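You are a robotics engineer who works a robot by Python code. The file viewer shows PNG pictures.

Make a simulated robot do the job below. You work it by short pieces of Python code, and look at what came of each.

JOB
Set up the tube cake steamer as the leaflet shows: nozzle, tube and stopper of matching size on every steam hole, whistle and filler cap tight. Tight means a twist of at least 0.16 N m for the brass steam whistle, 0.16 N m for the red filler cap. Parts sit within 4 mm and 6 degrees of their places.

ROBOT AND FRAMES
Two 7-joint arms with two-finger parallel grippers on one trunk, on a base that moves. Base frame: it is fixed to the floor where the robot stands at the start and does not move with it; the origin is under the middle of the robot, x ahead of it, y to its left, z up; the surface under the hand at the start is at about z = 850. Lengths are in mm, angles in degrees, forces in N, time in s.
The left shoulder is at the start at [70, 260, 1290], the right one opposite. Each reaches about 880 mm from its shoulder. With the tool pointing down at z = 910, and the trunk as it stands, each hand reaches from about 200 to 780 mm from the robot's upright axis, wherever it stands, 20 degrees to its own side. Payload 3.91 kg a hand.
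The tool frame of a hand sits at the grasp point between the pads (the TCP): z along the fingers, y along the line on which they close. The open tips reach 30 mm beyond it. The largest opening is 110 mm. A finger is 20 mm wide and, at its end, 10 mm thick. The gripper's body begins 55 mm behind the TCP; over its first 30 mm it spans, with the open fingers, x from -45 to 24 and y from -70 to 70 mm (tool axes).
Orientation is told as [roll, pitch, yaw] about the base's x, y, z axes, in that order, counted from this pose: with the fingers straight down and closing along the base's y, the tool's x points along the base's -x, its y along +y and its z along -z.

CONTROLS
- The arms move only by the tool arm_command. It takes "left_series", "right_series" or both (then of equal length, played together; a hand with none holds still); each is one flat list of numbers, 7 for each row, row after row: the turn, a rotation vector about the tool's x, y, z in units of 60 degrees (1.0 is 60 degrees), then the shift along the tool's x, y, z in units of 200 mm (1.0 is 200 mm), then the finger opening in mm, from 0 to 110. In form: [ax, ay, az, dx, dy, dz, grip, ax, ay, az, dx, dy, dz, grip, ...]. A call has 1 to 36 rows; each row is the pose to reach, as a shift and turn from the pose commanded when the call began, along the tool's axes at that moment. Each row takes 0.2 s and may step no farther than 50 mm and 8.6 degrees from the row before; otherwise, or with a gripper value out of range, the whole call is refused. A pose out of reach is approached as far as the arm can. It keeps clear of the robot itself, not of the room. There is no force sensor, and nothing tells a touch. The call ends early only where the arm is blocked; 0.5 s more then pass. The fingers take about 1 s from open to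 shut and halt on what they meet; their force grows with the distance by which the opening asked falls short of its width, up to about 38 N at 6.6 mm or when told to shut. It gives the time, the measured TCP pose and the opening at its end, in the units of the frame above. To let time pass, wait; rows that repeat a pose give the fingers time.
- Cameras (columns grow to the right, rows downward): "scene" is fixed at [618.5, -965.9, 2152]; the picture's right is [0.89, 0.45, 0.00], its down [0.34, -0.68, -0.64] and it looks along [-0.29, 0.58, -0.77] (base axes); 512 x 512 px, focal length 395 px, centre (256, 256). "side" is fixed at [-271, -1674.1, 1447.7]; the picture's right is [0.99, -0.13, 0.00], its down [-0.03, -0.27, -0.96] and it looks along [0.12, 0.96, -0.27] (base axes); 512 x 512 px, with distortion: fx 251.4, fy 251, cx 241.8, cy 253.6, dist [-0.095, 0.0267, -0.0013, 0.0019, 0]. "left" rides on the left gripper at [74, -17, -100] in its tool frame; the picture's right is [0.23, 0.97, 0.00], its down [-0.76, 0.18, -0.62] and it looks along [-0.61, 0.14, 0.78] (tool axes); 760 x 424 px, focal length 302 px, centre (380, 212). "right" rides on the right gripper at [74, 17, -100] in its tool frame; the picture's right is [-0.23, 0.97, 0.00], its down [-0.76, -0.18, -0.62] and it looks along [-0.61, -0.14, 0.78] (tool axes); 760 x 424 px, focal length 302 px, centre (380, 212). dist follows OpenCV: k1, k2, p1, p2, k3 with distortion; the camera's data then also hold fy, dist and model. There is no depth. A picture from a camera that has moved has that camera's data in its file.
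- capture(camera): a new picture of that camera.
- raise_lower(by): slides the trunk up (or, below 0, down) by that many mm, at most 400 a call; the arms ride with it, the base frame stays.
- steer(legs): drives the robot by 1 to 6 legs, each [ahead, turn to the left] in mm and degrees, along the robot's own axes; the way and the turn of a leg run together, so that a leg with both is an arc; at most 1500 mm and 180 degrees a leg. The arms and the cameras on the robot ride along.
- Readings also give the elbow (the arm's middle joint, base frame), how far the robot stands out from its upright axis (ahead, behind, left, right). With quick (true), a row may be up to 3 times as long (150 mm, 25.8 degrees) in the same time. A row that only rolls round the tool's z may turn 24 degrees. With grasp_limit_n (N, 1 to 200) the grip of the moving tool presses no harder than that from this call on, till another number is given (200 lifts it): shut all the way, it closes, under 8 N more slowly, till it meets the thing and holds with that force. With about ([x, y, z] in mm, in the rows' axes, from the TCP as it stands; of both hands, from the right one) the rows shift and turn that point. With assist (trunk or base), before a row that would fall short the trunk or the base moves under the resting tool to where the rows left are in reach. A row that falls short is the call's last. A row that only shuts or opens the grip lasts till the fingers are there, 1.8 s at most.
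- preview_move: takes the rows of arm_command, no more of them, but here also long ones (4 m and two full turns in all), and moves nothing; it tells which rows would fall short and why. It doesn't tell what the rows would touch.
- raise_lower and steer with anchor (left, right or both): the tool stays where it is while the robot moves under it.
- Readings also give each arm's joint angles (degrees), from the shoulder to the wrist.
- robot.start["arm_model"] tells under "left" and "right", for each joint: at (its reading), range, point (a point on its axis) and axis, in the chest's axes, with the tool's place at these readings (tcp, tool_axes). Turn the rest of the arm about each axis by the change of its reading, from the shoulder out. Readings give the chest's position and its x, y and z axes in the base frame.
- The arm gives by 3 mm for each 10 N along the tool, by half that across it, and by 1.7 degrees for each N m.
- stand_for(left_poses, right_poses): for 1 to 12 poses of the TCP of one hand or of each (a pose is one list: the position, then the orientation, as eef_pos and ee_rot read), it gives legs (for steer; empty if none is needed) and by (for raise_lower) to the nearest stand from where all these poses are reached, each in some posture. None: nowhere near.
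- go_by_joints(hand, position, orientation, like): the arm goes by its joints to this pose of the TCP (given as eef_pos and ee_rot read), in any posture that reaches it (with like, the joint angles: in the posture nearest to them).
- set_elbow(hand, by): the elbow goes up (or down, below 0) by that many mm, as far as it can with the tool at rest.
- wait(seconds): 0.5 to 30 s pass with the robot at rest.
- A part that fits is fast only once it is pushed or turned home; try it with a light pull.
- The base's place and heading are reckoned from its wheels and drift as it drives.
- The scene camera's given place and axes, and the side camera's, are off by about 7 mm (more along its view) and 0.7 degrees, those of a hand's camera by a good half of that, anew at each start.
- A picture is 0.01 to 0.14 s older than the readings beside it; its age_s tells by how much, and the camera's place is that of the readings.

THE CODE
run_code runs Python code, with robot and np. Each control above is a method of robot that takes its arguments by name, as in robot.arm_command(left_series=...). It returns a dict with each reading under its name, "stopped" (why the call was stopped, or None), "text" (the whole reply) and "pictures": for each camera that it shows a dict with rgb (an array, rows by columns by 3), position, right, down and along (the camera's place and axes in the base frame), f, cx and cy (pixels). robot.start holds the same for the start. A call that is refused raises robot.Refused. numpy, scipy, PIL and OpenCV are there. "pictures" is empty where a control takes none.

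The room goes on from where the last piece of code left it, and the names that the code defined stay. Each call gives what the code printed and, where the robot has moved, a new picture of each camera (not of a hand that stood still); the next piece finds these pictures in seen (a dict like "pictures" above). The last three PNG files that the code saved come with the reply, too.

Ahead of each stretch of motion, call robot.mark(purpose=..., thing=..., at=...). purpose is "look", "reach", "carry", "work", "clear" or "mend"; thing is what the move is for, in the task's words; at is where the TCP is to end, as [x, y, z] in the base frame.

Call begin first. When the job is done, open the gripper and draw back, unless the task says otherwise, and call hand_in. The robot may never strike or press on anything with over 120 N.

Request:
begin()

```text
The code runs in /workdir/runs/start0.
t: 0.0
left_eef_pos: [603.9, 204.9, 1187.2]
left_ee_rot: [0.1, 0.1, -0.1]
left_width: 110.2
left_joint angles: [118.0, 16.8, -113.7, 73.9, -83.6, 29.7, 143.1]
left_elbow: [404.8, 341.6, 1453.2]
right_eef_pos: [534.4, -374.1, 1142.7]
right_ee_rot: [-0.1, 0.0, -0.1]
right_width: 110.3
right_joint angles: [118.8, 44.0, -115.3, 95.4, -83.6, 19.8, 138.0]
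right_elbow: [333.8, -503.8, 1416.9]
trunk travel left (down, up): [-800.0, 140.0]
robot x, y, heading: [-0.3, -0.4, -0.0]
stands out: [658.0, 284.0, 424.0, 584.0]
chest position: [0.5, -0.1, 1290.4]
chest axes: [[1.0, 0.0, -0.0002], [0.0, 1.0, 0.0001], [0.0002, -0.0001, 1.0]]
at 0 s; pictures: scene, right, left, side
```

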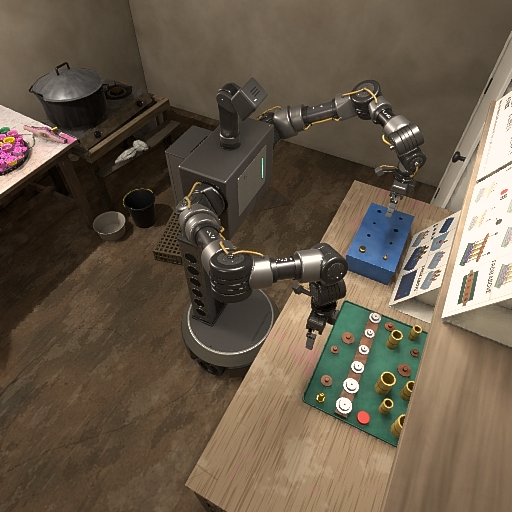

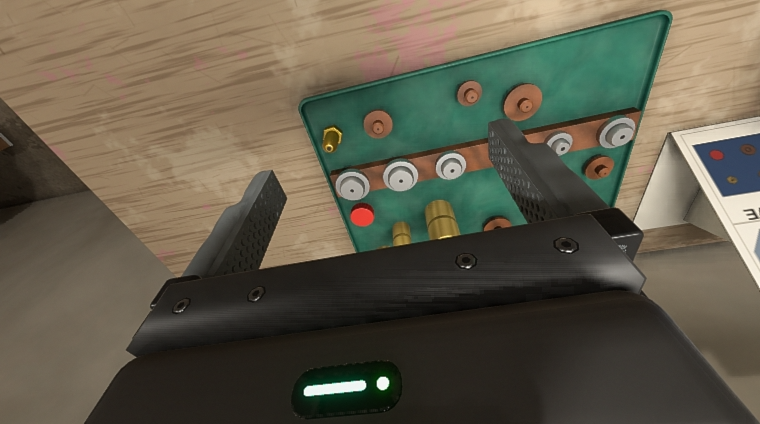

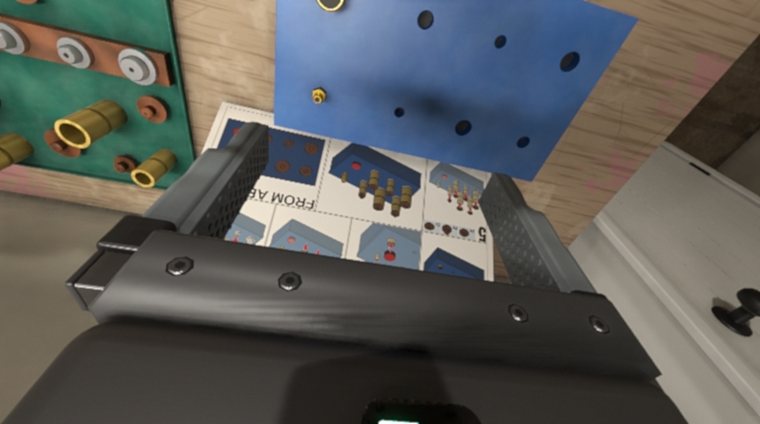

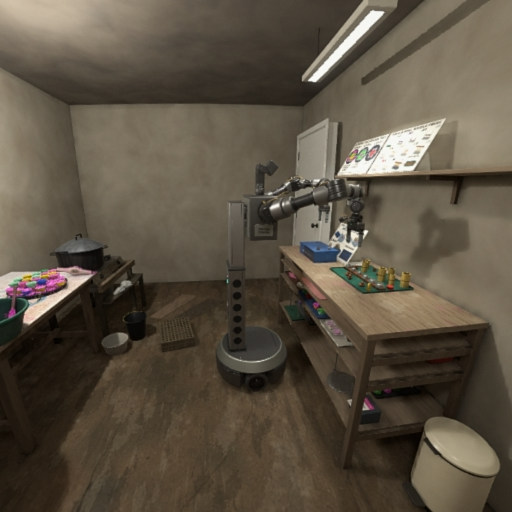

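```python
from PIL import Image
import cv2, os
print(robot.start.keys())
P=robot.start['pictures']
for k,v in P.items():
    print(k,{a:(b if a!='rgb' else b.shape) for a,b in v.items()})
print(robot.start['arm_model'])
def crop(img,box,s,name):
    im=Image.fromarray(img).crop(box); im=im.resize((int(im.width*s),int(im.height*s)),Image.LANCZOS); im.save(name); return im
crop(P['scene']['rgb'],(290,180,512,460),4,'a.png')
crop(P['left']['rgb'],(190,80,560,300),4,'b.png')
crop(P['scene']['rgb'],(420,80,512,340),5,'c.png')
```

```text
dict_keys(['stopped', 'text', 't', 'left_eef_pos', 'left_ee_rot', 'left_width', 'left_joint angles', 'left_elbow', 'right_eef_pos', 'right_ee_rot', 'right_width', 'right_joint angles', 'right_elbow', 'trunk travel left (down, up)', 'robot x, y, heading', 'stands out', 'chest position', 'chest axes', 'pictures', 'arm_model'])
scene {'position': array([ 618.5, -965.9, 2152. ]), 'right': array([0.8944, 0.4473, 0.    ]), 'down': array([ 0.3424, -0.6845, -0.6436]), 'along': array([-0.2879,  0.5756, -0.7654]), 'f': 395.2, 'cx': 256.0, 'cy': 256.0, 'age_s': 0.08, 'rgb': (512, 512, 3)}
right {'position': array([ 461.2, -356.8, 1242.7]), 'right': array([ 2.272e-01,  9.739e-01, -3.000e-04]), 'down': array([ 0.7627, -0.1777,  0.6219]), 'along': array([ 0.6055, -0.1415, -0.7831]), 'f': 301.6, 'cx': 380.0, 'cy': 212.0, 'age_s': 0.027, 'rgb': (424, 760, 3)}
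left {'position': array([ 530.8,  186.3, 1287.8]), 'right': array([-2.271e-01,  9.739e-01, -3.000e-04]), 'down': array([0.7616, 0.1778, 0.6233]), 'along': array([ 0.607 ,  0.1413, -0.782 ]), 'f': 301.6, 'cx': 380.0, 'cy': 212.0, 'age_s': 0.043, 'rgb': (424, 760, 3)}
side {'position': array([ -271. , -1674.1,  1447.7]), 'right': array([ 0.992 , -0.1264,  0.    ]), 'down': array([-0.034 , -0.2667, -0.9632]), 'along': array([ 0.1218,  0.9554, -0.2689]), 'f': 251.4, 'cx': 241.8, 'cy': 253.6, 'fy': 251.0, 'dist': array([-0.095 ,  0.0267, -0.0013,  0.0019,  0.    ]), 'model': 'radial', 'age_s': 0.109, 'rgb': (512, 512, 3)}
{'left': {'at': [117.99, 16.84, -113.68, 73.91, -83.65, 29.73, 143.11], 'range': [[-66.0, 170.0], [-23.0, 147.0], [-147.0, 147.0], [2.0, 144.0], [-84.0, 84.0], [-115.0, 115.0], [-172.0, 172.0]], 'point': [[69.7, 187.9, 0.1], [69.7, 260.3, 0.1], [165.7, 293.2, 51.1], [402.6, 342.7, 163.0], [572.8, 182.1, 156.0], [603.5, 205.1, 88.6], [603.5, 205.1, 33.6]], 'axis': [[0.0, -1.0, 0.0001], [-0.4695, 0.0001, 0.8829], [-0.8451, -0.2897, -0.4494], [0.3273, 0.3843, -0.8632], [-0.6948, -0.5213, -0.4955], [-0.6003, 0.7998, 0.0003], [0.0006, 0.0, 1.0]], 'slides': [False, False, False, False, False, False, False], 'tcp': [603.4, 205.1, -101.4], 'tool_axes': [[-1.0, -0.0001, 0.0006], [-0.0001, 1.0, 0.0], [-0.0006, 0.0, -1.0]]}, 'right': {'at': [118.82, 43.96, -115.27, 95.44, -83.65, 19.8, 138.03], 'range': [[-66.0, 170.0], [-23.0, 147.0], [-147.0, 147.0], [2.0, 144.0], [-84.0, 84.0], [-115.0, 115.0], [-172.0, 172.0]], 'point': [[69.7, -187.7, 0.1], [69.7, -260.0, 0.1], [141.3, -338.8, 39.5], [331.8, -502.5, 129.3], [514.2, -356.3, 115.7], [533.8, -373.9, 42.8], [533.8, -373.9, -12.2]], 'axis': [[0.0, -1.0, 0.0001], [0.4823, -0.0001, -0.876], [0.6306, -0.6941, 0.3472], [-0.1766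, 0.3074, 0.9351], [0.6994, -0.6292, 0.3389], [0.6687, 0.7435, 0.0002], [0.0003, 0.0, -1.0]], 'slides': [False, False, False, False, False, False, False], 'tcp': [533.8, -373.9, -147.2], 'tool_axes': [[-1.0, -0.0001, -0.0003], [-0.0001, 1.0, 0.0], [0.0003, 0.0, -1.0]]}}
at 0 s; pictures: a.png, b.png, c.png
```

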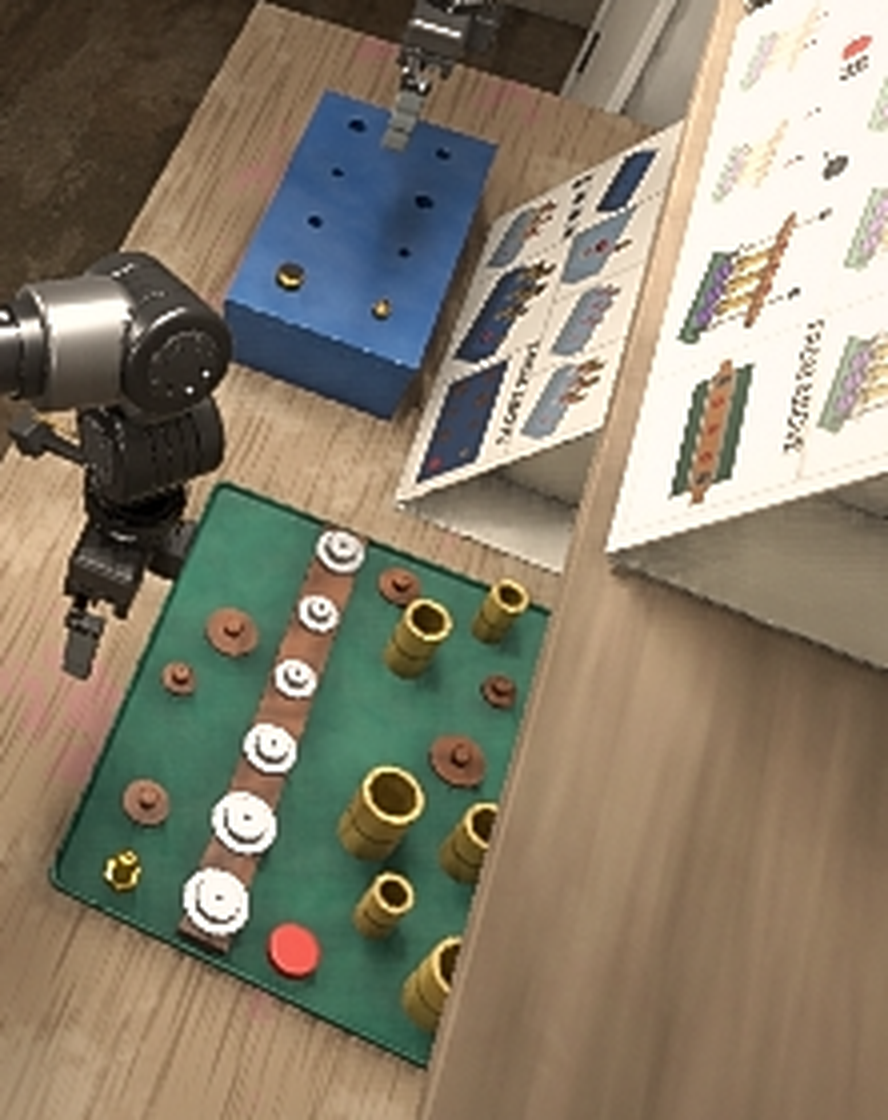

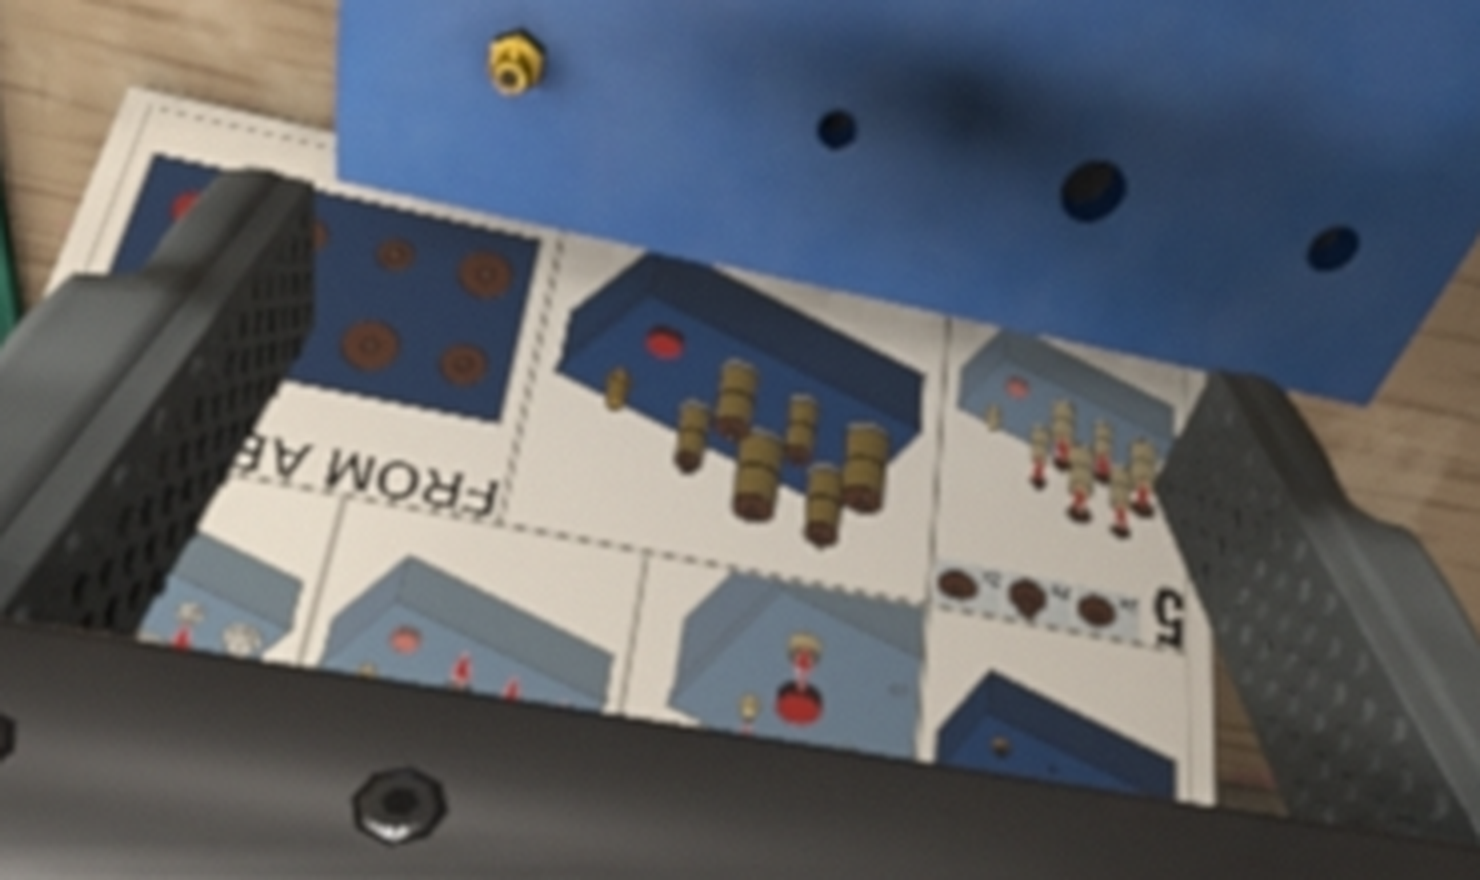

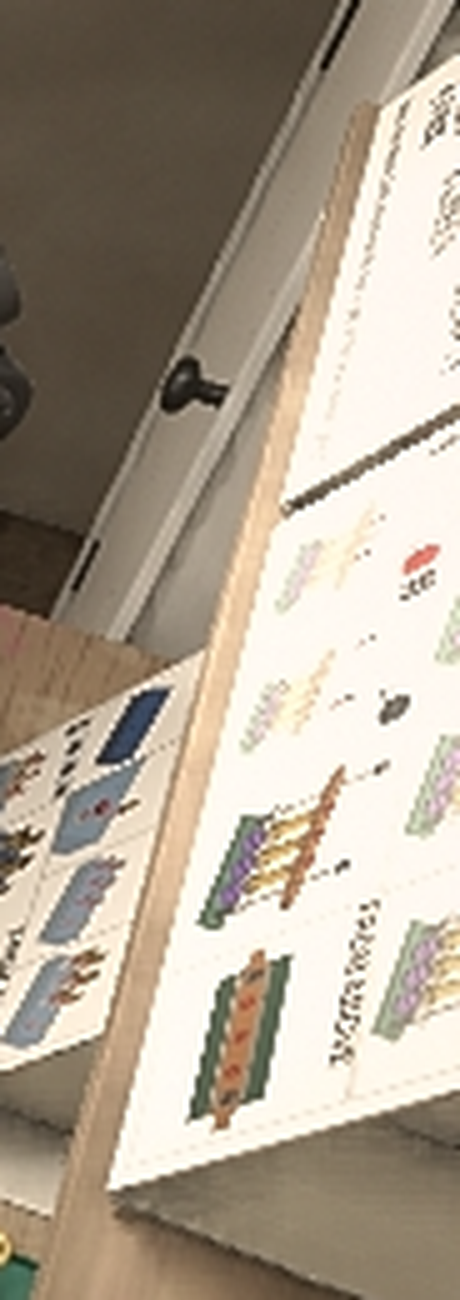

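```python
crop(P['right']['rgb'],(280,0,700,260),3.5,'a.png')
crop(P['left']['rgb'],(0,0,380,212),4,'b.png')
crop(P['side']['rgb'],(280,160,440,320),7,'c.png')
```

```text
at 0 s; pictures: a.png, b.png, c.png
```

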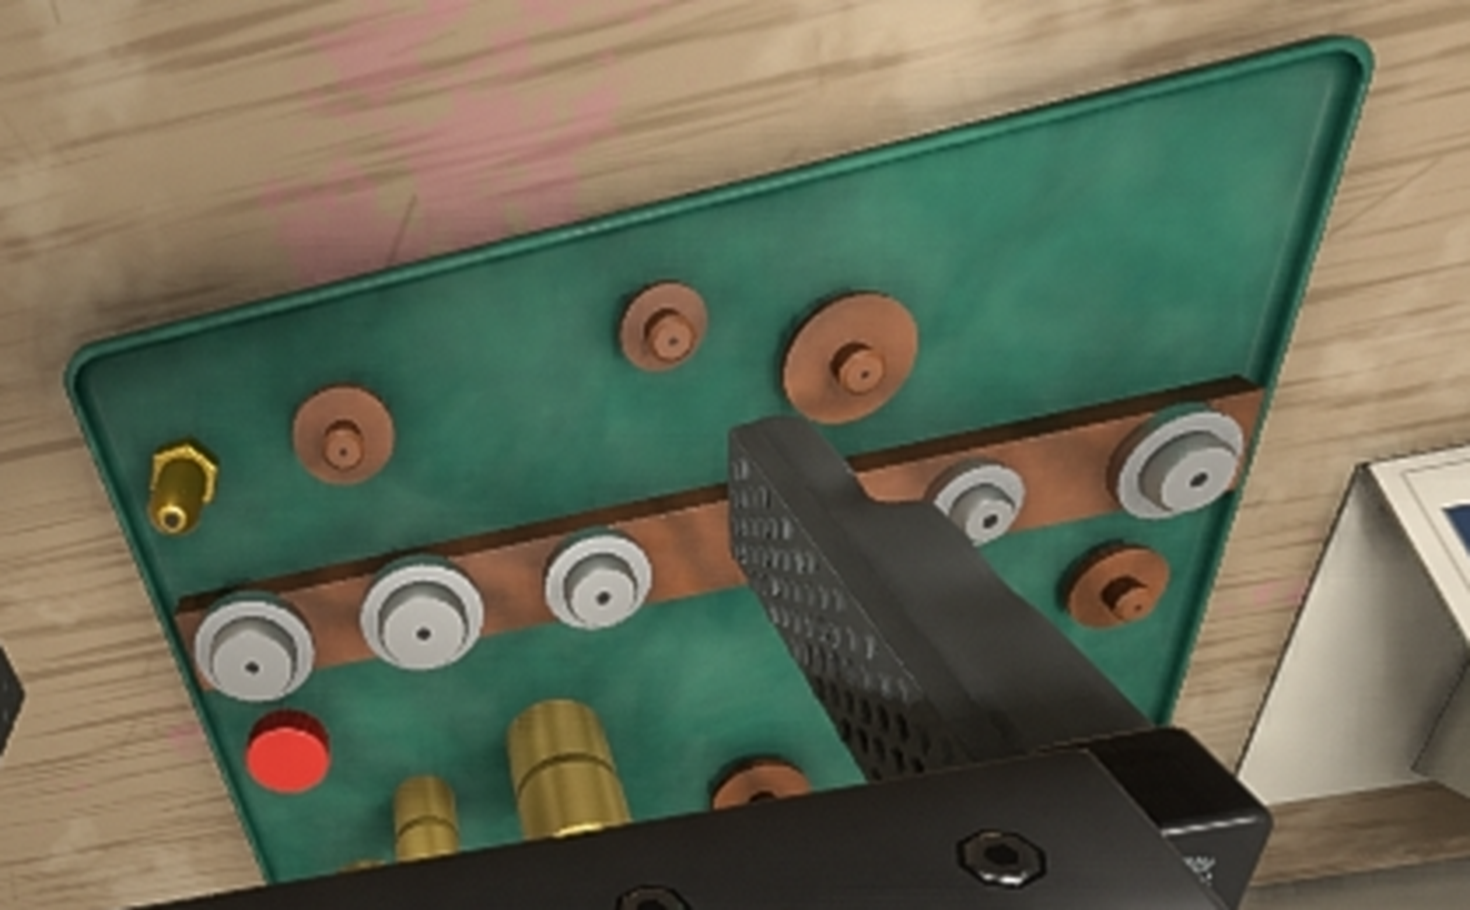

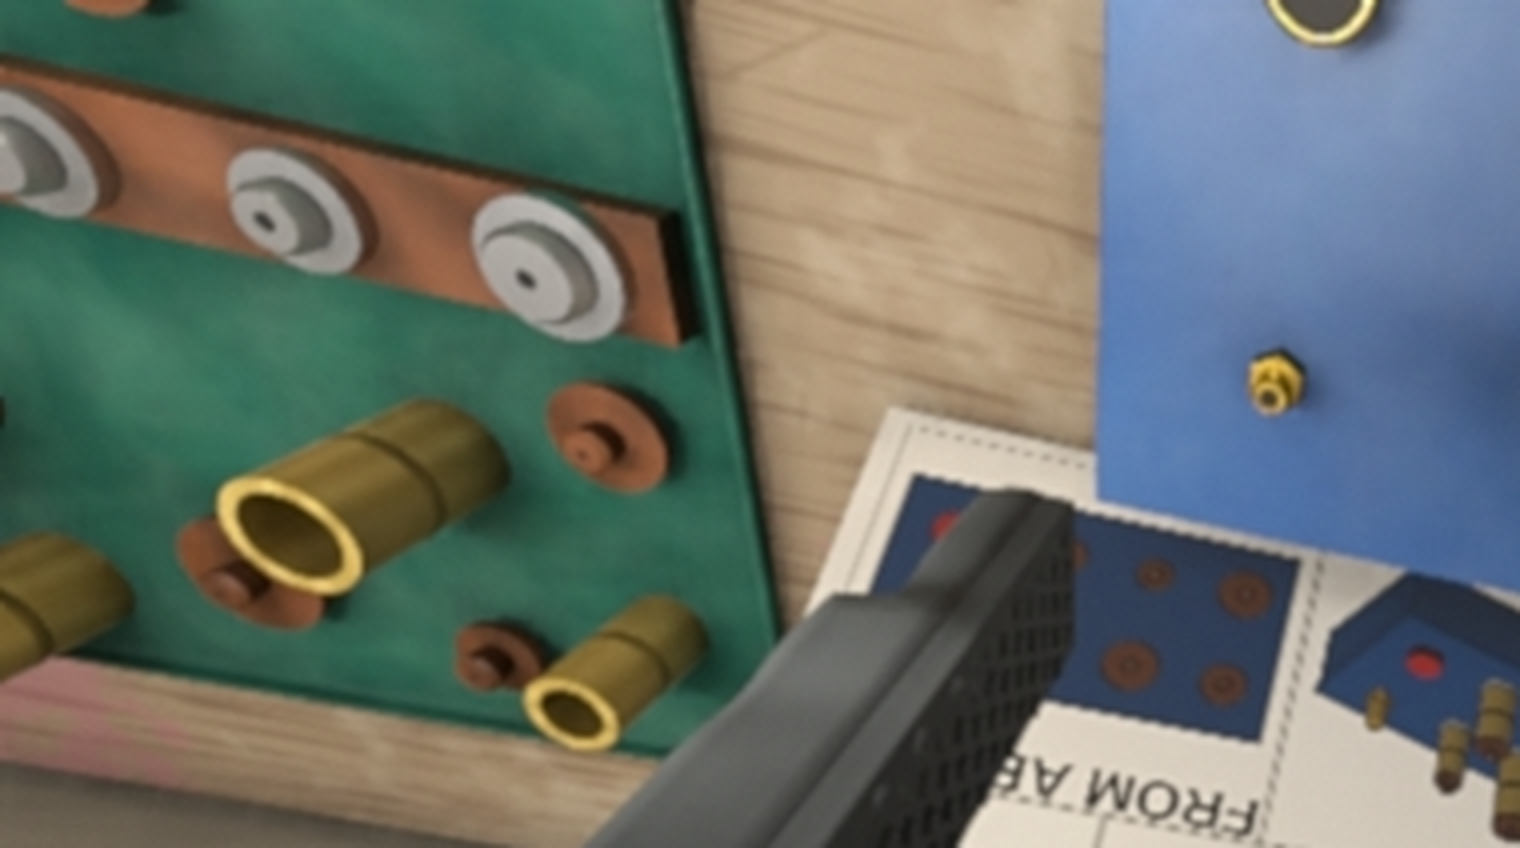

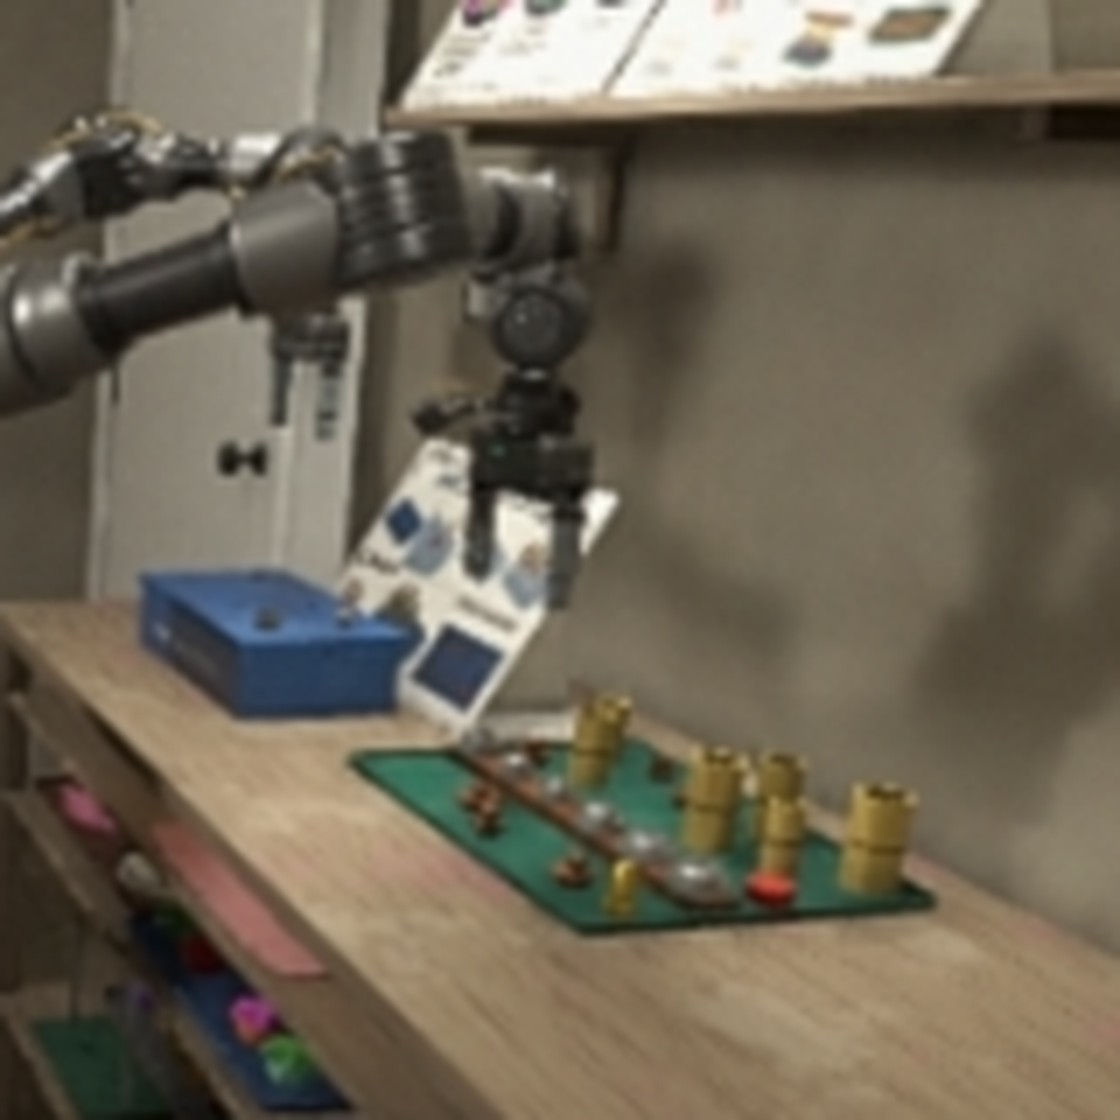

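```python
from scipy.spatial.transform import Rotation as Rot
np.set_printoptions(precision=1,suppress=True,linewidth=160)
def ray(c,u,v):
    if 'dist' in c:
        K=np.array([[c['f'],0,c['cx']],[0,c['fy'],c['cy']],[0,0,1]])
        x,y=cv2.undistortPoints(np.array([[[u,v]]],float),K,np.array(c['dist']))[0,0]
    else:
        x=(u-c['cx'])/c['f']; y=(v-c['cy'])/c['f']
    d=np.array(c['along'])+x*np.array(c['right'])+y*np.array(c['down'])
    return np.array(c['position'],float),d/np.linalg.norm(d)
def onz(c,u,v,z):
    o,d=ray(c,u,v); return o+d*(z-o[2])/d[2]
def proj(c,p):
    q=np.asarray(p,float)-c['position']; x=q@c['right']; y=q@c['down']; z=q@c['along']
    x=x/z;y=y/z
    if 'dist' in c:
        k1,k2,p1,p2,_=c['dist']; r2=x*x+y*y; f=1+k1*r2+k2*r2*r2
        x,y=x*f+2*p1*x*y+p2*(r2+2*x*x), y*f+p1*(r2+2*y*y)+2*p2*x*y
        return np.stack([c['cx']+c['f']*x,c['cy']+c['fy']*y],-1)
    return np.stack([c['cx']+c['f']*x,c['cy']+c['f']*y],-1)
def tri(*obs):
    A=np.zeros((3,3));b=np.zeros(3);R=[]
    for c,u,v in obs:
        o,d=ray(c,u,v);M=np.eye(3)-np.outer(d,d);A+=M;b+=M@o;R.append((o,M))
    p=np.linalg.solve(A,b); return p,[round(float(np.linalg.norm(M@(p-o))),1) for o,M in R]
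S,L,R_,D=P['scene'],P['left'],P['right'],P['side']
def s4(u,v): return (S,290+u/4,180+v/4)
def r35(u,v): return (R_,280+u/3.5,v/3.5)
def l4(u,v): return (L,u/4,v/4)
print('nozzles')
for a,b in [((217,897),(251,667)),((245,818),(423,633)),((272,743),(603,598)),((318,608),(989,521)),((342,546),(1198,480))]:
    print(tri(s4(*a),r35(*b)))
print(tri(s4(318,608),r35(989,521),l4(264,221)),tri(s4(342,546),r35(1198,480),l4(525,279)))
print(tri(r35(989,521),l4(264,221)),tri(r35(1198,480),l4(525,279)))
print('cap',tri(s4(294,950),r35(288,758)))
print('whistle',tri(s4(129,857),r35(172,519)))
print('stop',tri(s4(147,797),r35(343,452)),tri(s4(181,673),r35(673,342)),tri(s4(234,626),r35(864,374)))
print('holes')
for a,b in [((357,125),(570,61)),((338,173),(500.5,42)),((315,221),(425.5,19.5)),((443,154),(523,142)),((424,202),(463,127.5)),((404,252),(399,112.5)),((384,305),(317.5,99.5))]:
    print(tri(s4(*a),(L,*b)))
print('box',tri(s4(497,145),(L,532,181)),tri(s4(420,367),(L,274.5,124.5)),tri(s4(328,92),(L,638,18)))
print('tubes',tri(s4(428,620),l4(290,535)),tri(s4(508,597),l4(571,713)))
for u,v in [(393,793),(393,891),(488,823),(457,965)]: print(onz(*s4(u,v),925))
print('shelf',tri((S,420+365/5,80+100/5),(D,280+390/7,160+110/7)))
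print('leaflet',tri(s4(397,500),l4(892,408)), tri(s4(397,500),r35(1364,465)))
```

```text
nozzles
(array([ 670.7, -447.1,  910.8]), [3.5, 3.5])
(array([ 669.2, -379.6,  915.4]), [1.9, 1.9])
(array([ 667.8, -313.2,  920.9]), [0.6, 0.6])
(array([ 665.6, -183.2,  926.7]), [5.2, 5.2])
(array([ 668.4, -112.9,  922.2]), [7.9, 7.9])
(array([ 681. , -161.9,  894.2]), [14.1, 9.9, 10.3]) (array([681.9, -90.3, 893.7]), [13.9, 10.6, 9.0])
(array([ 692.7, -165.7,  883.4]), [1.7, 1.7]) (array([692.8, -93.7, 882.9]), [1.6, 1.6])
cap (array([ 737.1, -450.6,  886.8]), [2.0, 2.0])
whistle (array([ 599.5, -452.8,  922.3]), [4.4, 4.4])
stop (array([ 595. , -394. ,  909.6]), [4.6, 4.6]) (array([ 580.7, -287.9,  925.5]), [0.9, 0.9]) (array([ 605.5, -229. ,  925.7]), [2.7, 2.7])
holes
(array([545.7, 360.9, 996.1]), [7.4, 7.4])
(array([546.8, 302.4, 976.4]), [8.0, 8.0])
(array([545.3, 232. , 968.7]), [9.0, 9.0])
(array([632.4, 365.4, 988.8]), [2.7, 2.7])
(array([633.4, 300. , 978.2]), [4.7, 4.7])
(array([634.1, 230. , 971. ]), [6.3, 6.3])
(array([635.7, 145.5, 978.5]), [7.9, 7.9])
box (array([678.2, 404.9, 986.1]), [0.3, 0.3]) (array([683.7,  99.9, 960.8]), [5.0, 5.0]) (array([503.8, 403.2, 988.4]), [7.5, 7.5])
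tubes (array([ 761.1, -148.3,  936.3]), [7.6, 7.6]) (array([818.9, -87.4, 927.1]), [7.4, 7.4])
[ 767.8 -312.6  925. ]
[ 787.8 -390.4  925. ]
[ 841.6 -303.3  925. ]
[ 844.8 -423.7  925. ]
shelf (array([ 765. ,  366. , 1529.5]), [14.7, 14.7])
leaflet (array([708.9,   8.2, 872.6]), [5.8, 5.8]) (array([704.9, -14.7, 877.1]), [13.3, 13.3])
at 0 s; pictures: none, as the robot has not moved
```

```python
R0=np.diag([-1.,1,-1])
def rpy2R(rpy): return Rot.from_euler('xyz',rpy,degrees=True).as_matrix()@R0
def R2rpy(R): return Rot.from_matrix(R@R0).as_euler('xyz',degrees=True)
print('table edge',onz(S,355,181,850),onz(S,187,484,850),onz(S,452,212,850))
def ony(c,u,v,y):
    o,d=ray(c,u,v); return o+d*(y-o[1])/d[1]
print('leaflet side',ony(D,280+617/7,160+492/7,0),ony(D,280+465/7,160+735/7,0),ony(D,280+428/7,160+440/7,420))
print('table z',tri((S,187,484),(D,364,337)))
for p in [(280+350/7,160+760/7),(280+585/7,160+930/7),(280+935/7,160+903/7)]: print(onz(D,*p,855))
for p in [(222,484),(52,877)]: print(onz(*s4(*p),858))
for p in [(1355,40),(70,360)]: print(onz(*r35(*p),858))
print('box',[onz(*s4(*p),945) for p in [(328,92),(497,145),(420,367),(224,298)]], onz(*s4(390,416),850))
print('box L',[onz(L,*p,945) for p in [(638,18),(532,181),(274.5,124.5)]])
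print('wall',onz(S,300,150,0),onz(D,300,281,0), onz(D,487,324,850))
poses=[[845,-424,930,0,0,0],[819,-87,930,0,0,0],[600,-453,890,0,0,0],[632,365,1000,0,0,0],[545,361,1000,0,0,0],[632,365,1120,0,0,0],[545,145,960,0,0,0]]
print(robot.stand_for(right_poses=poses))
for yaw in (20,40):
    print(robot.stand_for(right_poses=[p[:5]+[yaw] for p in poses]))
```

```text
table edge [357.7 688.9 850. ] [ 336.1 -848.4  850. ] [839.1 673.7 850. ]
leaflet side [ 888.2    0.  1122.7] [743.1   0.  857.7] [ 897.4  420.  1114. ]
table z (array([ 340.3, -853.5,  839.6]), [8.7, 8.7])
[582.8 -53.5 855. ]
[ 579.2 -483.9  855. ]
[ 914.  -483.1  855. ]
[547.  -41.8 858. ]
[ 544.1 -472.7  858. ]
[562.3 -66.3 858. ]
[ 563.9 -484.8  858. ]
box [array([491.8, 453.7, 945. ]), array([680.2, 452.8, 945. ]), array([680. , 110.8, 945. ]), array([483.2, 110. , 945. ])] [673.  119.3 850. ]
box L [array([508.4, 435.5, 945. ]), array([698.6, 435. , 945. ]), array([696.5,  96.9, 945. ])]
wall [-398.6 1971.1    0. ] [1076.9 1790.2    0. ] [ 954.7 -884.7  850. ]
{'stopped': None, 'text': 'legs: [[75.0, 0.0], [0.0, 60.0]]\nby: -100.0', 'legs': [[75.0, 0.0], [0.0, 60.0]], 'by': -100.0, 'pictures': {}}
{'stopped': None, 'text': 'legs: [[0.0, -45.0], [106.1, 0.0], [0.0, 105.0]]\nby: 0.0', 'legs': [[0.0, -45.0], [106.1, 0.0], [0.0, 105.0]], 'by': 0.0, 'pictures': {}}
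{'stopped': None, 'text': 'legs: [[0.0, -45.0], [106.1, 0.0], [0.0, 105.0]]\nby: 0.0', 'legs': [[0.0, -45.0], [106.1, 0.0], [0.0, 105.0]], 'by': 0.0, 'pictures': {}}
at 0 s; pictures: scene, side
```

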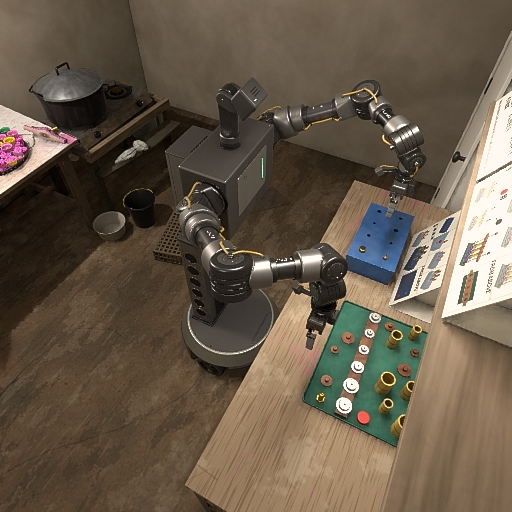

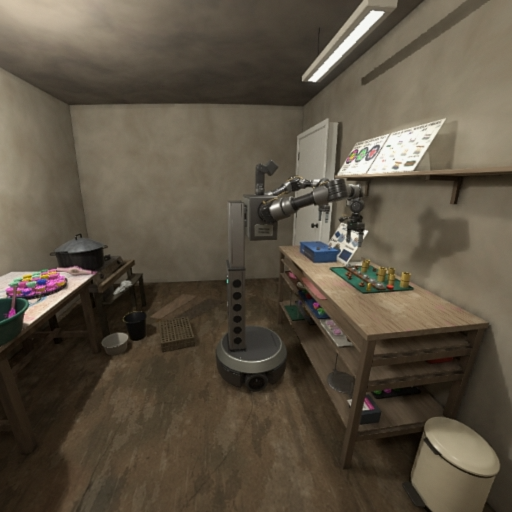

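```python
from scipy.spatial.transform import Slerp
cmd={h:[np.array(robot.start[h+'_eef_pos'],float),rpy2R([0,0,0]),110.0] for h in ('left','right')}
LOG=[]; VIEWS=[]
last=robot.start
def meas(h,r=None):
    r=r or last; return np.array(r[h+'_eef_pos'],float),rpy2R(r[h+'_ee_rot'])
def path(h,wps,start=None):
    """wps: (pos, rpy or R, grip, mm per row[, deg per row]) -> absolute poses"""
    p,R,g=start or cmd[h]; out=[]
    for w in wps:
        p1=np.array(w[0],float) if w[0] is not None else p
        R1=R if w[1] is None else (rpy2R(w[1]) if np.ndim(w[1])==1 else np.array(w[1]))
        g1=g if w[2] is None else w[2]
        v=w[3] if len(w)>3 else 45; wv=w[4] if len(w)>4 else 8.0
        rv=Rot.from_matrix(R.T@R1).as_rotvec()
        n=max(1,int(np.ceil(max(np.linalg.norm(p1-p)/v,np.degrees(np.linalg.norm(rv))/wv)-1e-6)))
        for i in range(1,n+1):
            t=i/n; out.append((p+(p1-p)*t,R@Rot.from_rotvec(rv*t).as_matrix(),g1))
        p,R,g=p1,R1,g1
    return out
def rows(h,poses):
    p0,Ra,_=cmd[h]; s=[]
    for p,R,g in poses:
        s+=list(np.degrees(Rot.from_matrix(Ra.T@R).as_rotvec())/60)+list(Ra.T@(p-p0)/200)+[float(g)]
    return [float(x) for x in s]
def report(r,hs):
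    for h in hs:
        p,R=meas(h,r)
        print(h,'t',r['t'],'pos',p,'rot',np.array(r[h+'_ee_rot']),'w',r[h+'_width'],'| meas-cmd',p-cmd[h][0],np.round(np.degrees(Rot.from_matrix(R@cmd[h][1].T).as_rotvec()),2).tolist(),'q',r[h+'_joint angles'])
    if r['stopped']: print('STOPPED',r['stopped'],r['text'])
def run(left=None,right=None,**kw):
    global last
    ps={h:list(x) for h,x in (('left',left),('right',right)) if x}
    n=max(len(x) for x in ps.values())
    for h in ps: ps[h]+= [ps[h][-1]]*(n-len(ps[h]))
    r=robot.arm_command(**{h+'_series':rows(h,ps[h]) for h in ps},**kw)
    last=r
    for h in ps: cmd[h]=list(ps[h][-1])
    LOG.append((r,{h:[np.copy(x) for x in cmd[h]] for h in cmd}))
    report(r,ps); return r
def preview(left=None,right=None):
    print(robot.preview_move(**{h+'_series':rows(h,x) for h,x in (('left',left),('right',right)) if x})['text'])
pl=path('left',[([705,235,1190],[0,-35,0],110,25,6)])
preview(left=pl)
robot.mark(purpose='look',thing='leaflet',at=[705,235,1190])
r=run(left=pl)
print(r['text'], r['pictures'].keys())
L1=robot.capture(camera='left')['pictures']['left']
im=Image.fromarray(L1['rgb']).rotate(180).crop((100,130,680,424)); im.resize((im.width*3,im.height*3),Image.LANCZOS).save('a.png')
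```

```text
every row is in reach
left t 1.7 pos [ 705.   236.1 1191.5] rot [  0.1 -34.7  -0.1] w 110.2 | meas-cmd [0.  1.1 1.5] [0.08, 0.3, -0.04] q [116.4, 26.3, -113.9, 84.3, -61.9, -4.8, 148.4]
t: 1.7
left_eef_pos: [705.0, 236.1, 1191.5]
left_ee_rot: [0.1, -34.7, -0.1]
left_width: 110.2
left_joint angles: [116.4, 26.3, -113.9, 84.3, -61.9, -4.8, 148.4]
left_elbow: [393.1, 400.9, 1434.0]
right_eef_pos: [534.9, -374.0, 1142.5]
right_ee_rot: [-0.1, 0.0, -0.1]
right_width: 110.3
right_joint angles: [118.9, 43.9, -115.3, 95.3, -83.7, 19.9, 137.9]
right_elbow: [327.9, -503.9, 1419.2]
left joints allow a turn about the tool's z of: [330.0, -30.0]
trunk travel left (down, up): [-800.0, 140.0]
robot x, y, heading: [-0.3, -0.4, -0.0]
stands out: [731.0, 284.0, 483.0, 583.0]
chest position: [0.5, 0.2, 1287.8]
chest axes: [[1.0, 0.0, -0.0004], [0.0, 1.0, -0.0001], [0.0004, 0.0001, 1.0]] dict_keys([])
at 2 s; pictures: scene, left, side, a.png
```

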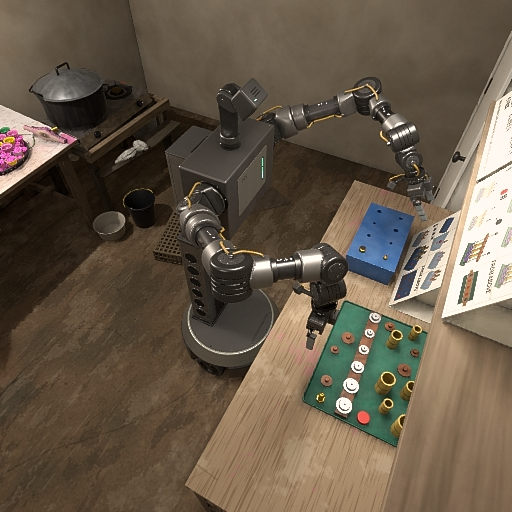

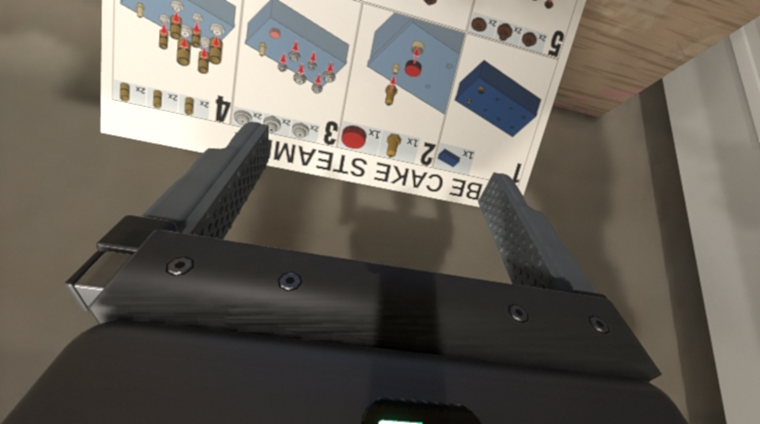

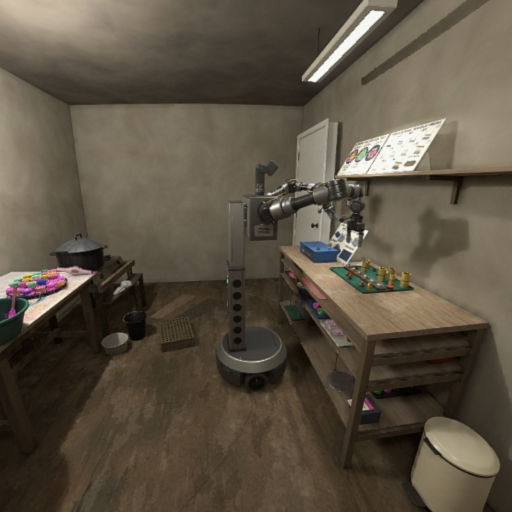

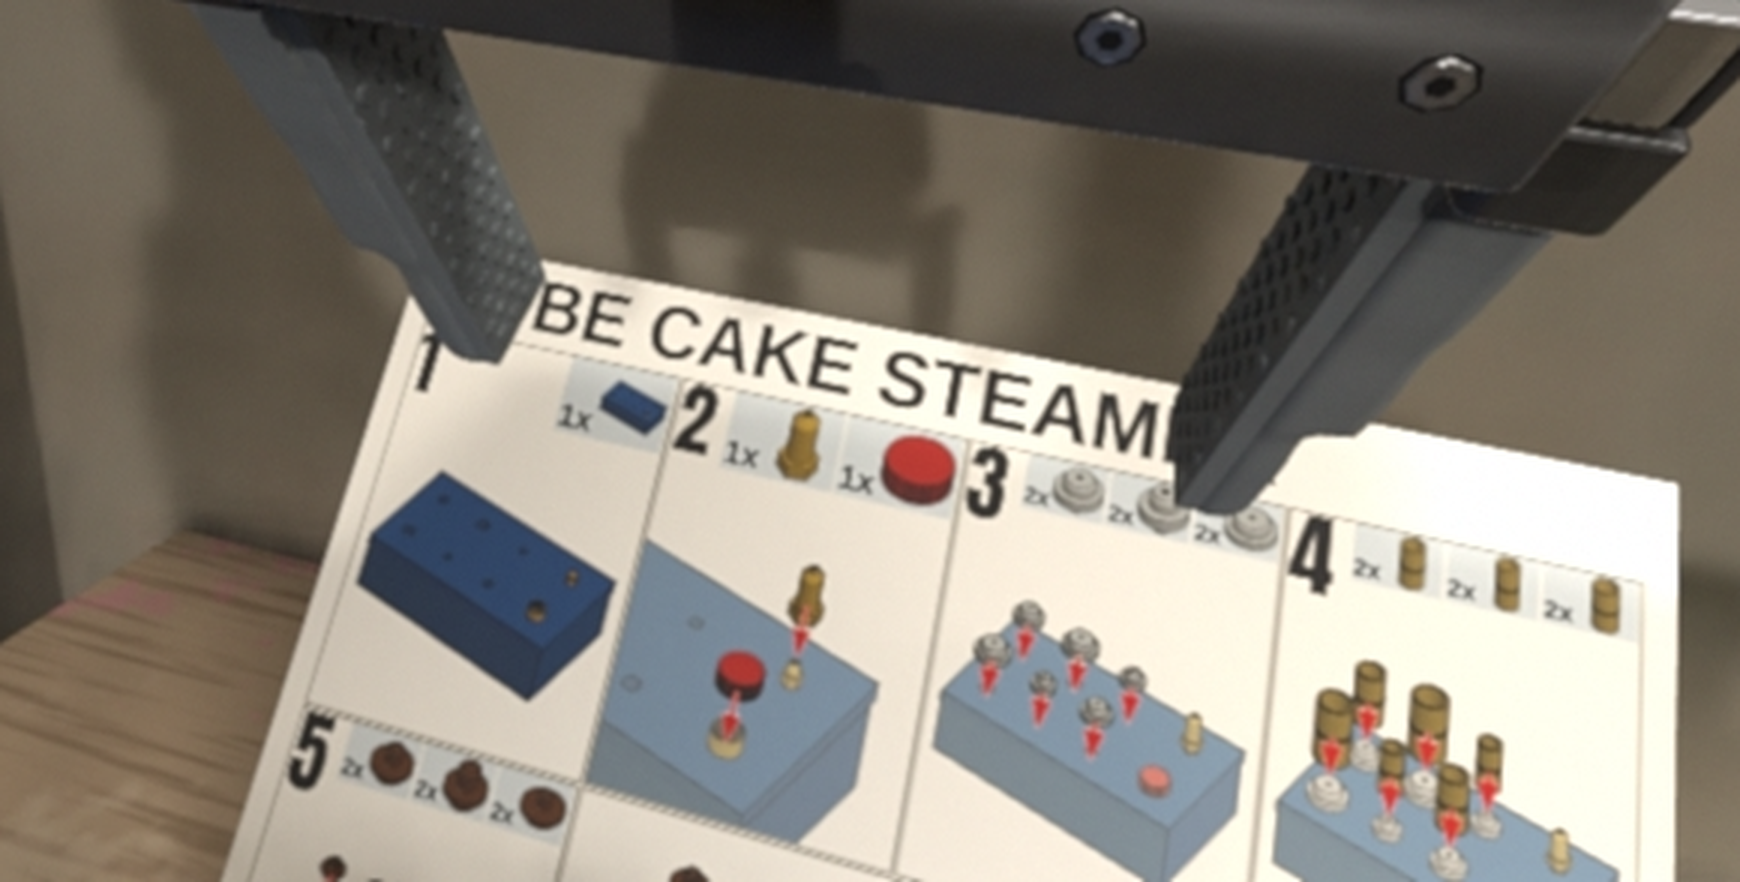

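```python
from scipy.optimize import least_squares
AM=robot.start['arm_model']
def fk(h,q):
    m=AM[h]; T=np.eye(4); pts=[]
    for i in range(7):
        a=np.array(m['axis'][i]);a/=np.linalg.norm(a);p=np.array(m['point'][i])
        pts.append(T[:3,:3]@p+T[:3,3])
        Ri=Rot.from_rotvec(a*np.radians(q[i]-m['at'][i])).as_matrix()
        Ti=np.eye(4);Ti[:3,:3]=Ri;Ti[:3,3]=p-Ri@p;T=T@Ti
    Rt=Rot.from_matrix(np.array(m['tool_axes']).T).as_matrix()
    return T[:3,:3]@np.array(m['tcp'])+T[:3,3],T[:3,:3]@Rt,np.array(pts)
def ik(h,p,R,stand,q0=None,margin=3,wq=0.02):
    x,y,th,z=stand; Rc=Rot.from_euler('z',th,degrees=True).as_matrix(); c=np.array([x,y,z])
    pl=Rc.T@(np.array(p)-c); Rl=Rc.T@R
    rg=np.array(AM[h]['range']); q0=np.array(AM[h]['at'] if q0 is None else q0,float)
    q0=np.clip(q0,rg[:,0]+margin+.1,rg[:,1]-margin-.1)
    def f(q):
        a,B,_=fk(h,q); return np.r_[a-pl,5*np.degrees(Rot.from_matrix(B@Rl.T).as_rotvec()),wq*(q-q0)]
    s=least_squares(f,q0,bounds=(rg[:,0]+margin,rg[:,1]-margin))
    pts=fk(h,s.x)[2]@Rc.T+c
    return s.x,np.linalg.norm(s.fun[:6]),pts
print(fk('left',last['left_joint angles'])[0]+last['chest position'],last['left_eef_pos'])
targets={'tubeL2':[865,-435,935],'tubeL2up':[865,-435,1040],'tubeS2':[845,-70,930],'whistle':[620,-445,900],'noz':[693,-94,905],'hM':[655,385,990],'hMup':[655,385,1130],'hL':[555,385,990],'hLup':[555,385,1130],'cap':[555,145,985]}
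for stand in [(30,0,45,1290),(30,0,55,1290),(30,0,55,1200),(50,0,50,1200),(0,0,55,1200)]:
    print(stand)
    for k,p in targets.items():
        q,e,pts=ik('right',p,rpy2R([0,0,0]),stand,q0=[100,44,-100,90,-70,20,100])
        print('  ',k,q,round(e,1),'elbow',pts[3])
```

```text
[ 705.6  236.6 1190.2] [705.0, 236.1, 1191.5]
(30, 0, 45, 1290)
   tubeL2 [  59.5   66.8 -144.     5.   -21.7   71.2  133. ] 7.7 elbow [ 596.2 -283.1 1184.3]
   tubeL2up [  97.    70.1 -144.    12.8  -73.6   45.6   85.5] 31.3 elbow [ 615.1 -276.9 1283.1]
   tubeS2 [  85.6   54.8 -108.4   49.4  -71.3   12.1  132. ] 0.0 elbow [ 640.  -171.  1261.8]
   whistle [  86.8  114.8 -117.3   89.9  -59.9    1.4  110.1] 0.0 elbow [ 419.3 -480.6 1283.2]
   noz [  84.5   73.4 -108.7   99.9  -66.5   -5.6  160.6] 0.0 elbow [ 608.8 -290.1 1267.1]
   hM [  88.1  -10.1 -144.    12.3  -68.7   50.8  169. ] 12.1 elbow [ 464.2  185.4 1252.6]
   hMup [ 104.7   -7.7 -144.    24.9  -75.    56.   169. ] 14.8 elbow [ 473.9  173.4 1360.5]
   hL [  89.7  -10.3 -115.4   22.9  -81.    24.   169. ] 18.9 elbow [ 455.7  192.4 1275. ]
   hLup [ 105.3  -15.1 -144.    25.1  -81.    60.2  169. ] 28.7 elbow [ 431.3  198.4 1361.3]
   cap [ 81.5  43.7 -89.6  90.4 -81.    3.  169. ] 107.3 elbow [ 638.5  -97.3 1246.7]
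(30, 0, 55, 1290)
   tubeL2 [  26.9   80.  -117.    10.8   -0.9   69.9  148.7] 3.9 elbow [ 601.3 -278.9 1200.9]
   tubeL2up [-27.3 100.2 -57.8  31.4 -11.7  67.3 139.6] 0.1 elbow [ 611.1 -280.9 1319.1]
   tubeS2 [  85.9   73.3 -108.3   61.3  -69.7    9.4  134.9] 0.0 elbow [ 650.9 -183.7 1270.6]
   whistle [  86.3  128.1 -119.5   86.2  -57.8    4.3  103.7] 0.0 elbow [ 418.4 -446.8 1288.4]
   noz [  86.6   89.9 -113.3  105.4  -64.1   -6.9  159. ] 0.0 elbow [ 609.4 -285.6 1276.1]
   hM [  90.4   15.7 -105.    38.3  -81.    11.9  168.5] 0.0 elbow [ 556.8  171.  1285. ]
   hMup [ 108.1    9.3 -132.8   37.7  -81.    42.6  169. ] 9.0 elbow [ 523.9  184.9 1387.3]
   hL [  90.2    3.1 -116.8   29.3  -81.    26.7  169. ] 56.5 elbow [ 494.4  223.1 1277.4]
   hLup [ 108.3   -1.6 -144.    34.9  -81.    58.9  169. ] 63.5 elbow [ 469.6  224.8 1384.7]
   cap [ 69.4  63.2 -75.9 102.6 -81.   -0.5 169. ] 119.3 elbow [ 656.1 -124.3 1227.7]
(30, 0, 55, 1200)
   tubeL2 [  58.4   82.  -144.     5.   -25.3   80.1  126.5] 5.3 elbow [ 614.9 -267.  1141.8]
   tubeL2up [-17.4 107.4 -66.8  31.3 -18.5  74.6 133.9] 0.1 elbow [ 607.1 -273.4 1278.9]
   tubeS2 [ 109.5   74.7 -121.1   65.1  -81.     9.7  134.8] 0.0 elbow [ 647.2 -196.  1226.9]
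   whistle [  81.2  132.9 -100.2   91.3  -73.2    5.6  103.7] 0.0 elbow [ 393.5 -454.  1230.8]
   noz [ 59.9  94.2 -68.8 111.6 -81.   -1.3 162.7] 0.1 elbow [ 597.6 -304.5 1209.4]
   hM [ 102.2   11.6 -123.8   37.5  -81.    32.7  169. ] 9.6 elbow [ 537.2  182.9 1262.7]
   hMup [ 118.     6.5 -144.    39.8  -81.    55.4  169. ] 3.7 elbow [ 501.2  177.  1355.6]
   hL [ 101.2   -3.1 -142.5   28.7  -81.    55.6  169. ] 65.2 elbow [ 465.6  237.2 1249.3]
   hLup [ 120.1    1.2 -144.    44.1  -81.    61.8  169. ] 55.2 elbow [ 469.4  192.8 1368.3]
   cap [ 109.4   58.9 -112.6   99.8  -81.    20.7  169. ] 135.8 elbow [ 657.6  -96.  1262.2]
(50, 0, 50, 1200)
   tubeL2 [-36.4 105.4 -40.2  42.3 -23.6  58.2 131.7] 0.1 elbow [ 620.8 -300.1 1251.6]
   tubeL2up [-23.8 113.7 -51.9  42.4 -30.3  66.7 126.4] 0.1 elbow [ 611.9 -289.3 1311.2]
   tubeS2 [ 104.5   69.2 -115.2   69.1  -81.     8.9  139.5] 0.0 elbow [ 659.5 -213.  1227.7]
   whistle [ 82.9 129.4 -98.2  97.4 -75.9   2.7 108.1] 0.0 elbow [ 394.5 -479.2 1222.6]
   noz [ 119.4   85.6 -128.2  114.3  -81.    -1.7  167.8] 0.0 elbow [ 617.6 -312.2 1209.6]
   hM [ 101.2    2.2 -125.2   32.3  -81.    35.5  169. ] 4.6 elbow [ 526.9  180.8 1256.4]
   hMup [ 116.4   -1.7 -144.    35.4  -81.    58.5  169. ] 8.0 elbow [ 495.9  173.  1345.8]
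   hL [  99.6  -11.8 -144.    23.4  -81.    58.1  169. ] 57.0 elbow [ 456.4  227.6 1236.5]
   hLup [ 118.8   -7.1 -144.    39.5  -81.    64.9  169. ] 50.6 elbow [ 462.   187.9 1358.1]
   cap [ 106.2   48.6 -109.9   95.3  -81.    22.7  169. ] 143.2 elbow [ 666.6  -81.6 1266. ]
(0, 0, 55, 1200)
   tubeL2 [  53.6   83.3 -144.     5.     2.1   79.6  152.5] 13.1 elbow [ 579.3 -277.5 1142.9]
   tubeL2up [-37.9  99.3 -51.7  10.8  -0.   85.5 150.7] 9.5 elbow [ 583.9 -277.5 1217.6]
   tubeS2 [ 103.5   69.1 -118.2   50.2  -81.    13.6  126. ] 0.0 elbow [ 626.1 -158.6 1223.3]
   whistle [ 81.  128.3 -99.8  84.8 -73.7   7.  102.1] 0.0 elbow [ 392.1 -444.3 1227.8]
   noz [ 39.1  92.6 -47.9 103.8 -81.   -0.1 157. ] 0.2 elbow [ 574.9 -293.2 1208.6]
   hM [ 101.2   10.  -129.5   30.3  -80.1   37.8  164.7] 0.1 elbow [ 501.7  189.8 1253.8]
   hMup [ 116.6    7.9 -144.    36.5  -81.    54.1  166. ] 16.1 elbow [ 480.8  173.9 1346.9]
   hL [ 102.     2.4 -134.5   32.6  -81.    46.5  169. ] 49.7 elbow [ 463.2  218.9 1257.8]
   hLup [ 119.5    2.9 -144.    42.9  -81.    59.8  169. ] 38.9 elbow [ 450.2  187.6 1364.7]
   cap [ 110.9   58.  -114.8   96.9  -81.    20.3  169. ] 115.6 elbow [ 626.6  -91.8 1268.1]
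at 2 s; pictures: none, as the robot has not moved
```

```python
def overlay(c,box,s,name,polys=(),pts=()):
    im=np.array(Image.fromarray(c['rgb']).crop(box).resize((int((box[2]-box[0])*s),int((box[3]-box[1])*s)),Image.LANCZOS))
    for k,pl in enumerate(polys):
        uv=(proj(c,np.array(pl))-np.array(box[:2]))*s
        cv2.polylines(im,[np.round(uv*16).astype(np.int32)],False,[(255,0,0),(0,255,0),(255,255,0),(0,255,255),(255,0,255)][k%5],1,cv2.LINE_AA,4)
    for p in pts:
        uv=(proj(c,p)-np.array(box[:2]))*s
        cv2.drawMarker(im,tuple(int(round(x)) for x in uv),(255,0,0),cv2.MARKER_CROSS,9,1)
    Image.fromarray(im).save(name)
def circ(c,r,n=73):
    a=np.linspace(0,2*np.pi,n); return np.array(c,float)+r*np.c_[np.cos(a),np.sin(a),0*a]
ln=lambda a,b:np.linspace(a,b,30)
overlay(seen['side'],(190,230,420,490),5,'a.png',[circ([0,0,280],280),circ([0,0,60],280),ln([360,-860,850],[360,690,850]),ln([360,-860,0],[360,690,0]),ln([360,-860,200],[360,690,200])])
overlay(seen['scene'],(160,170,400,512),4,'b.png',[circ([0,0,280],280),circ([0,0,60],280),ln([360,-860,850],[360,690,850])])
```

```text
at 2 s; pictures: a.png, b.png
```

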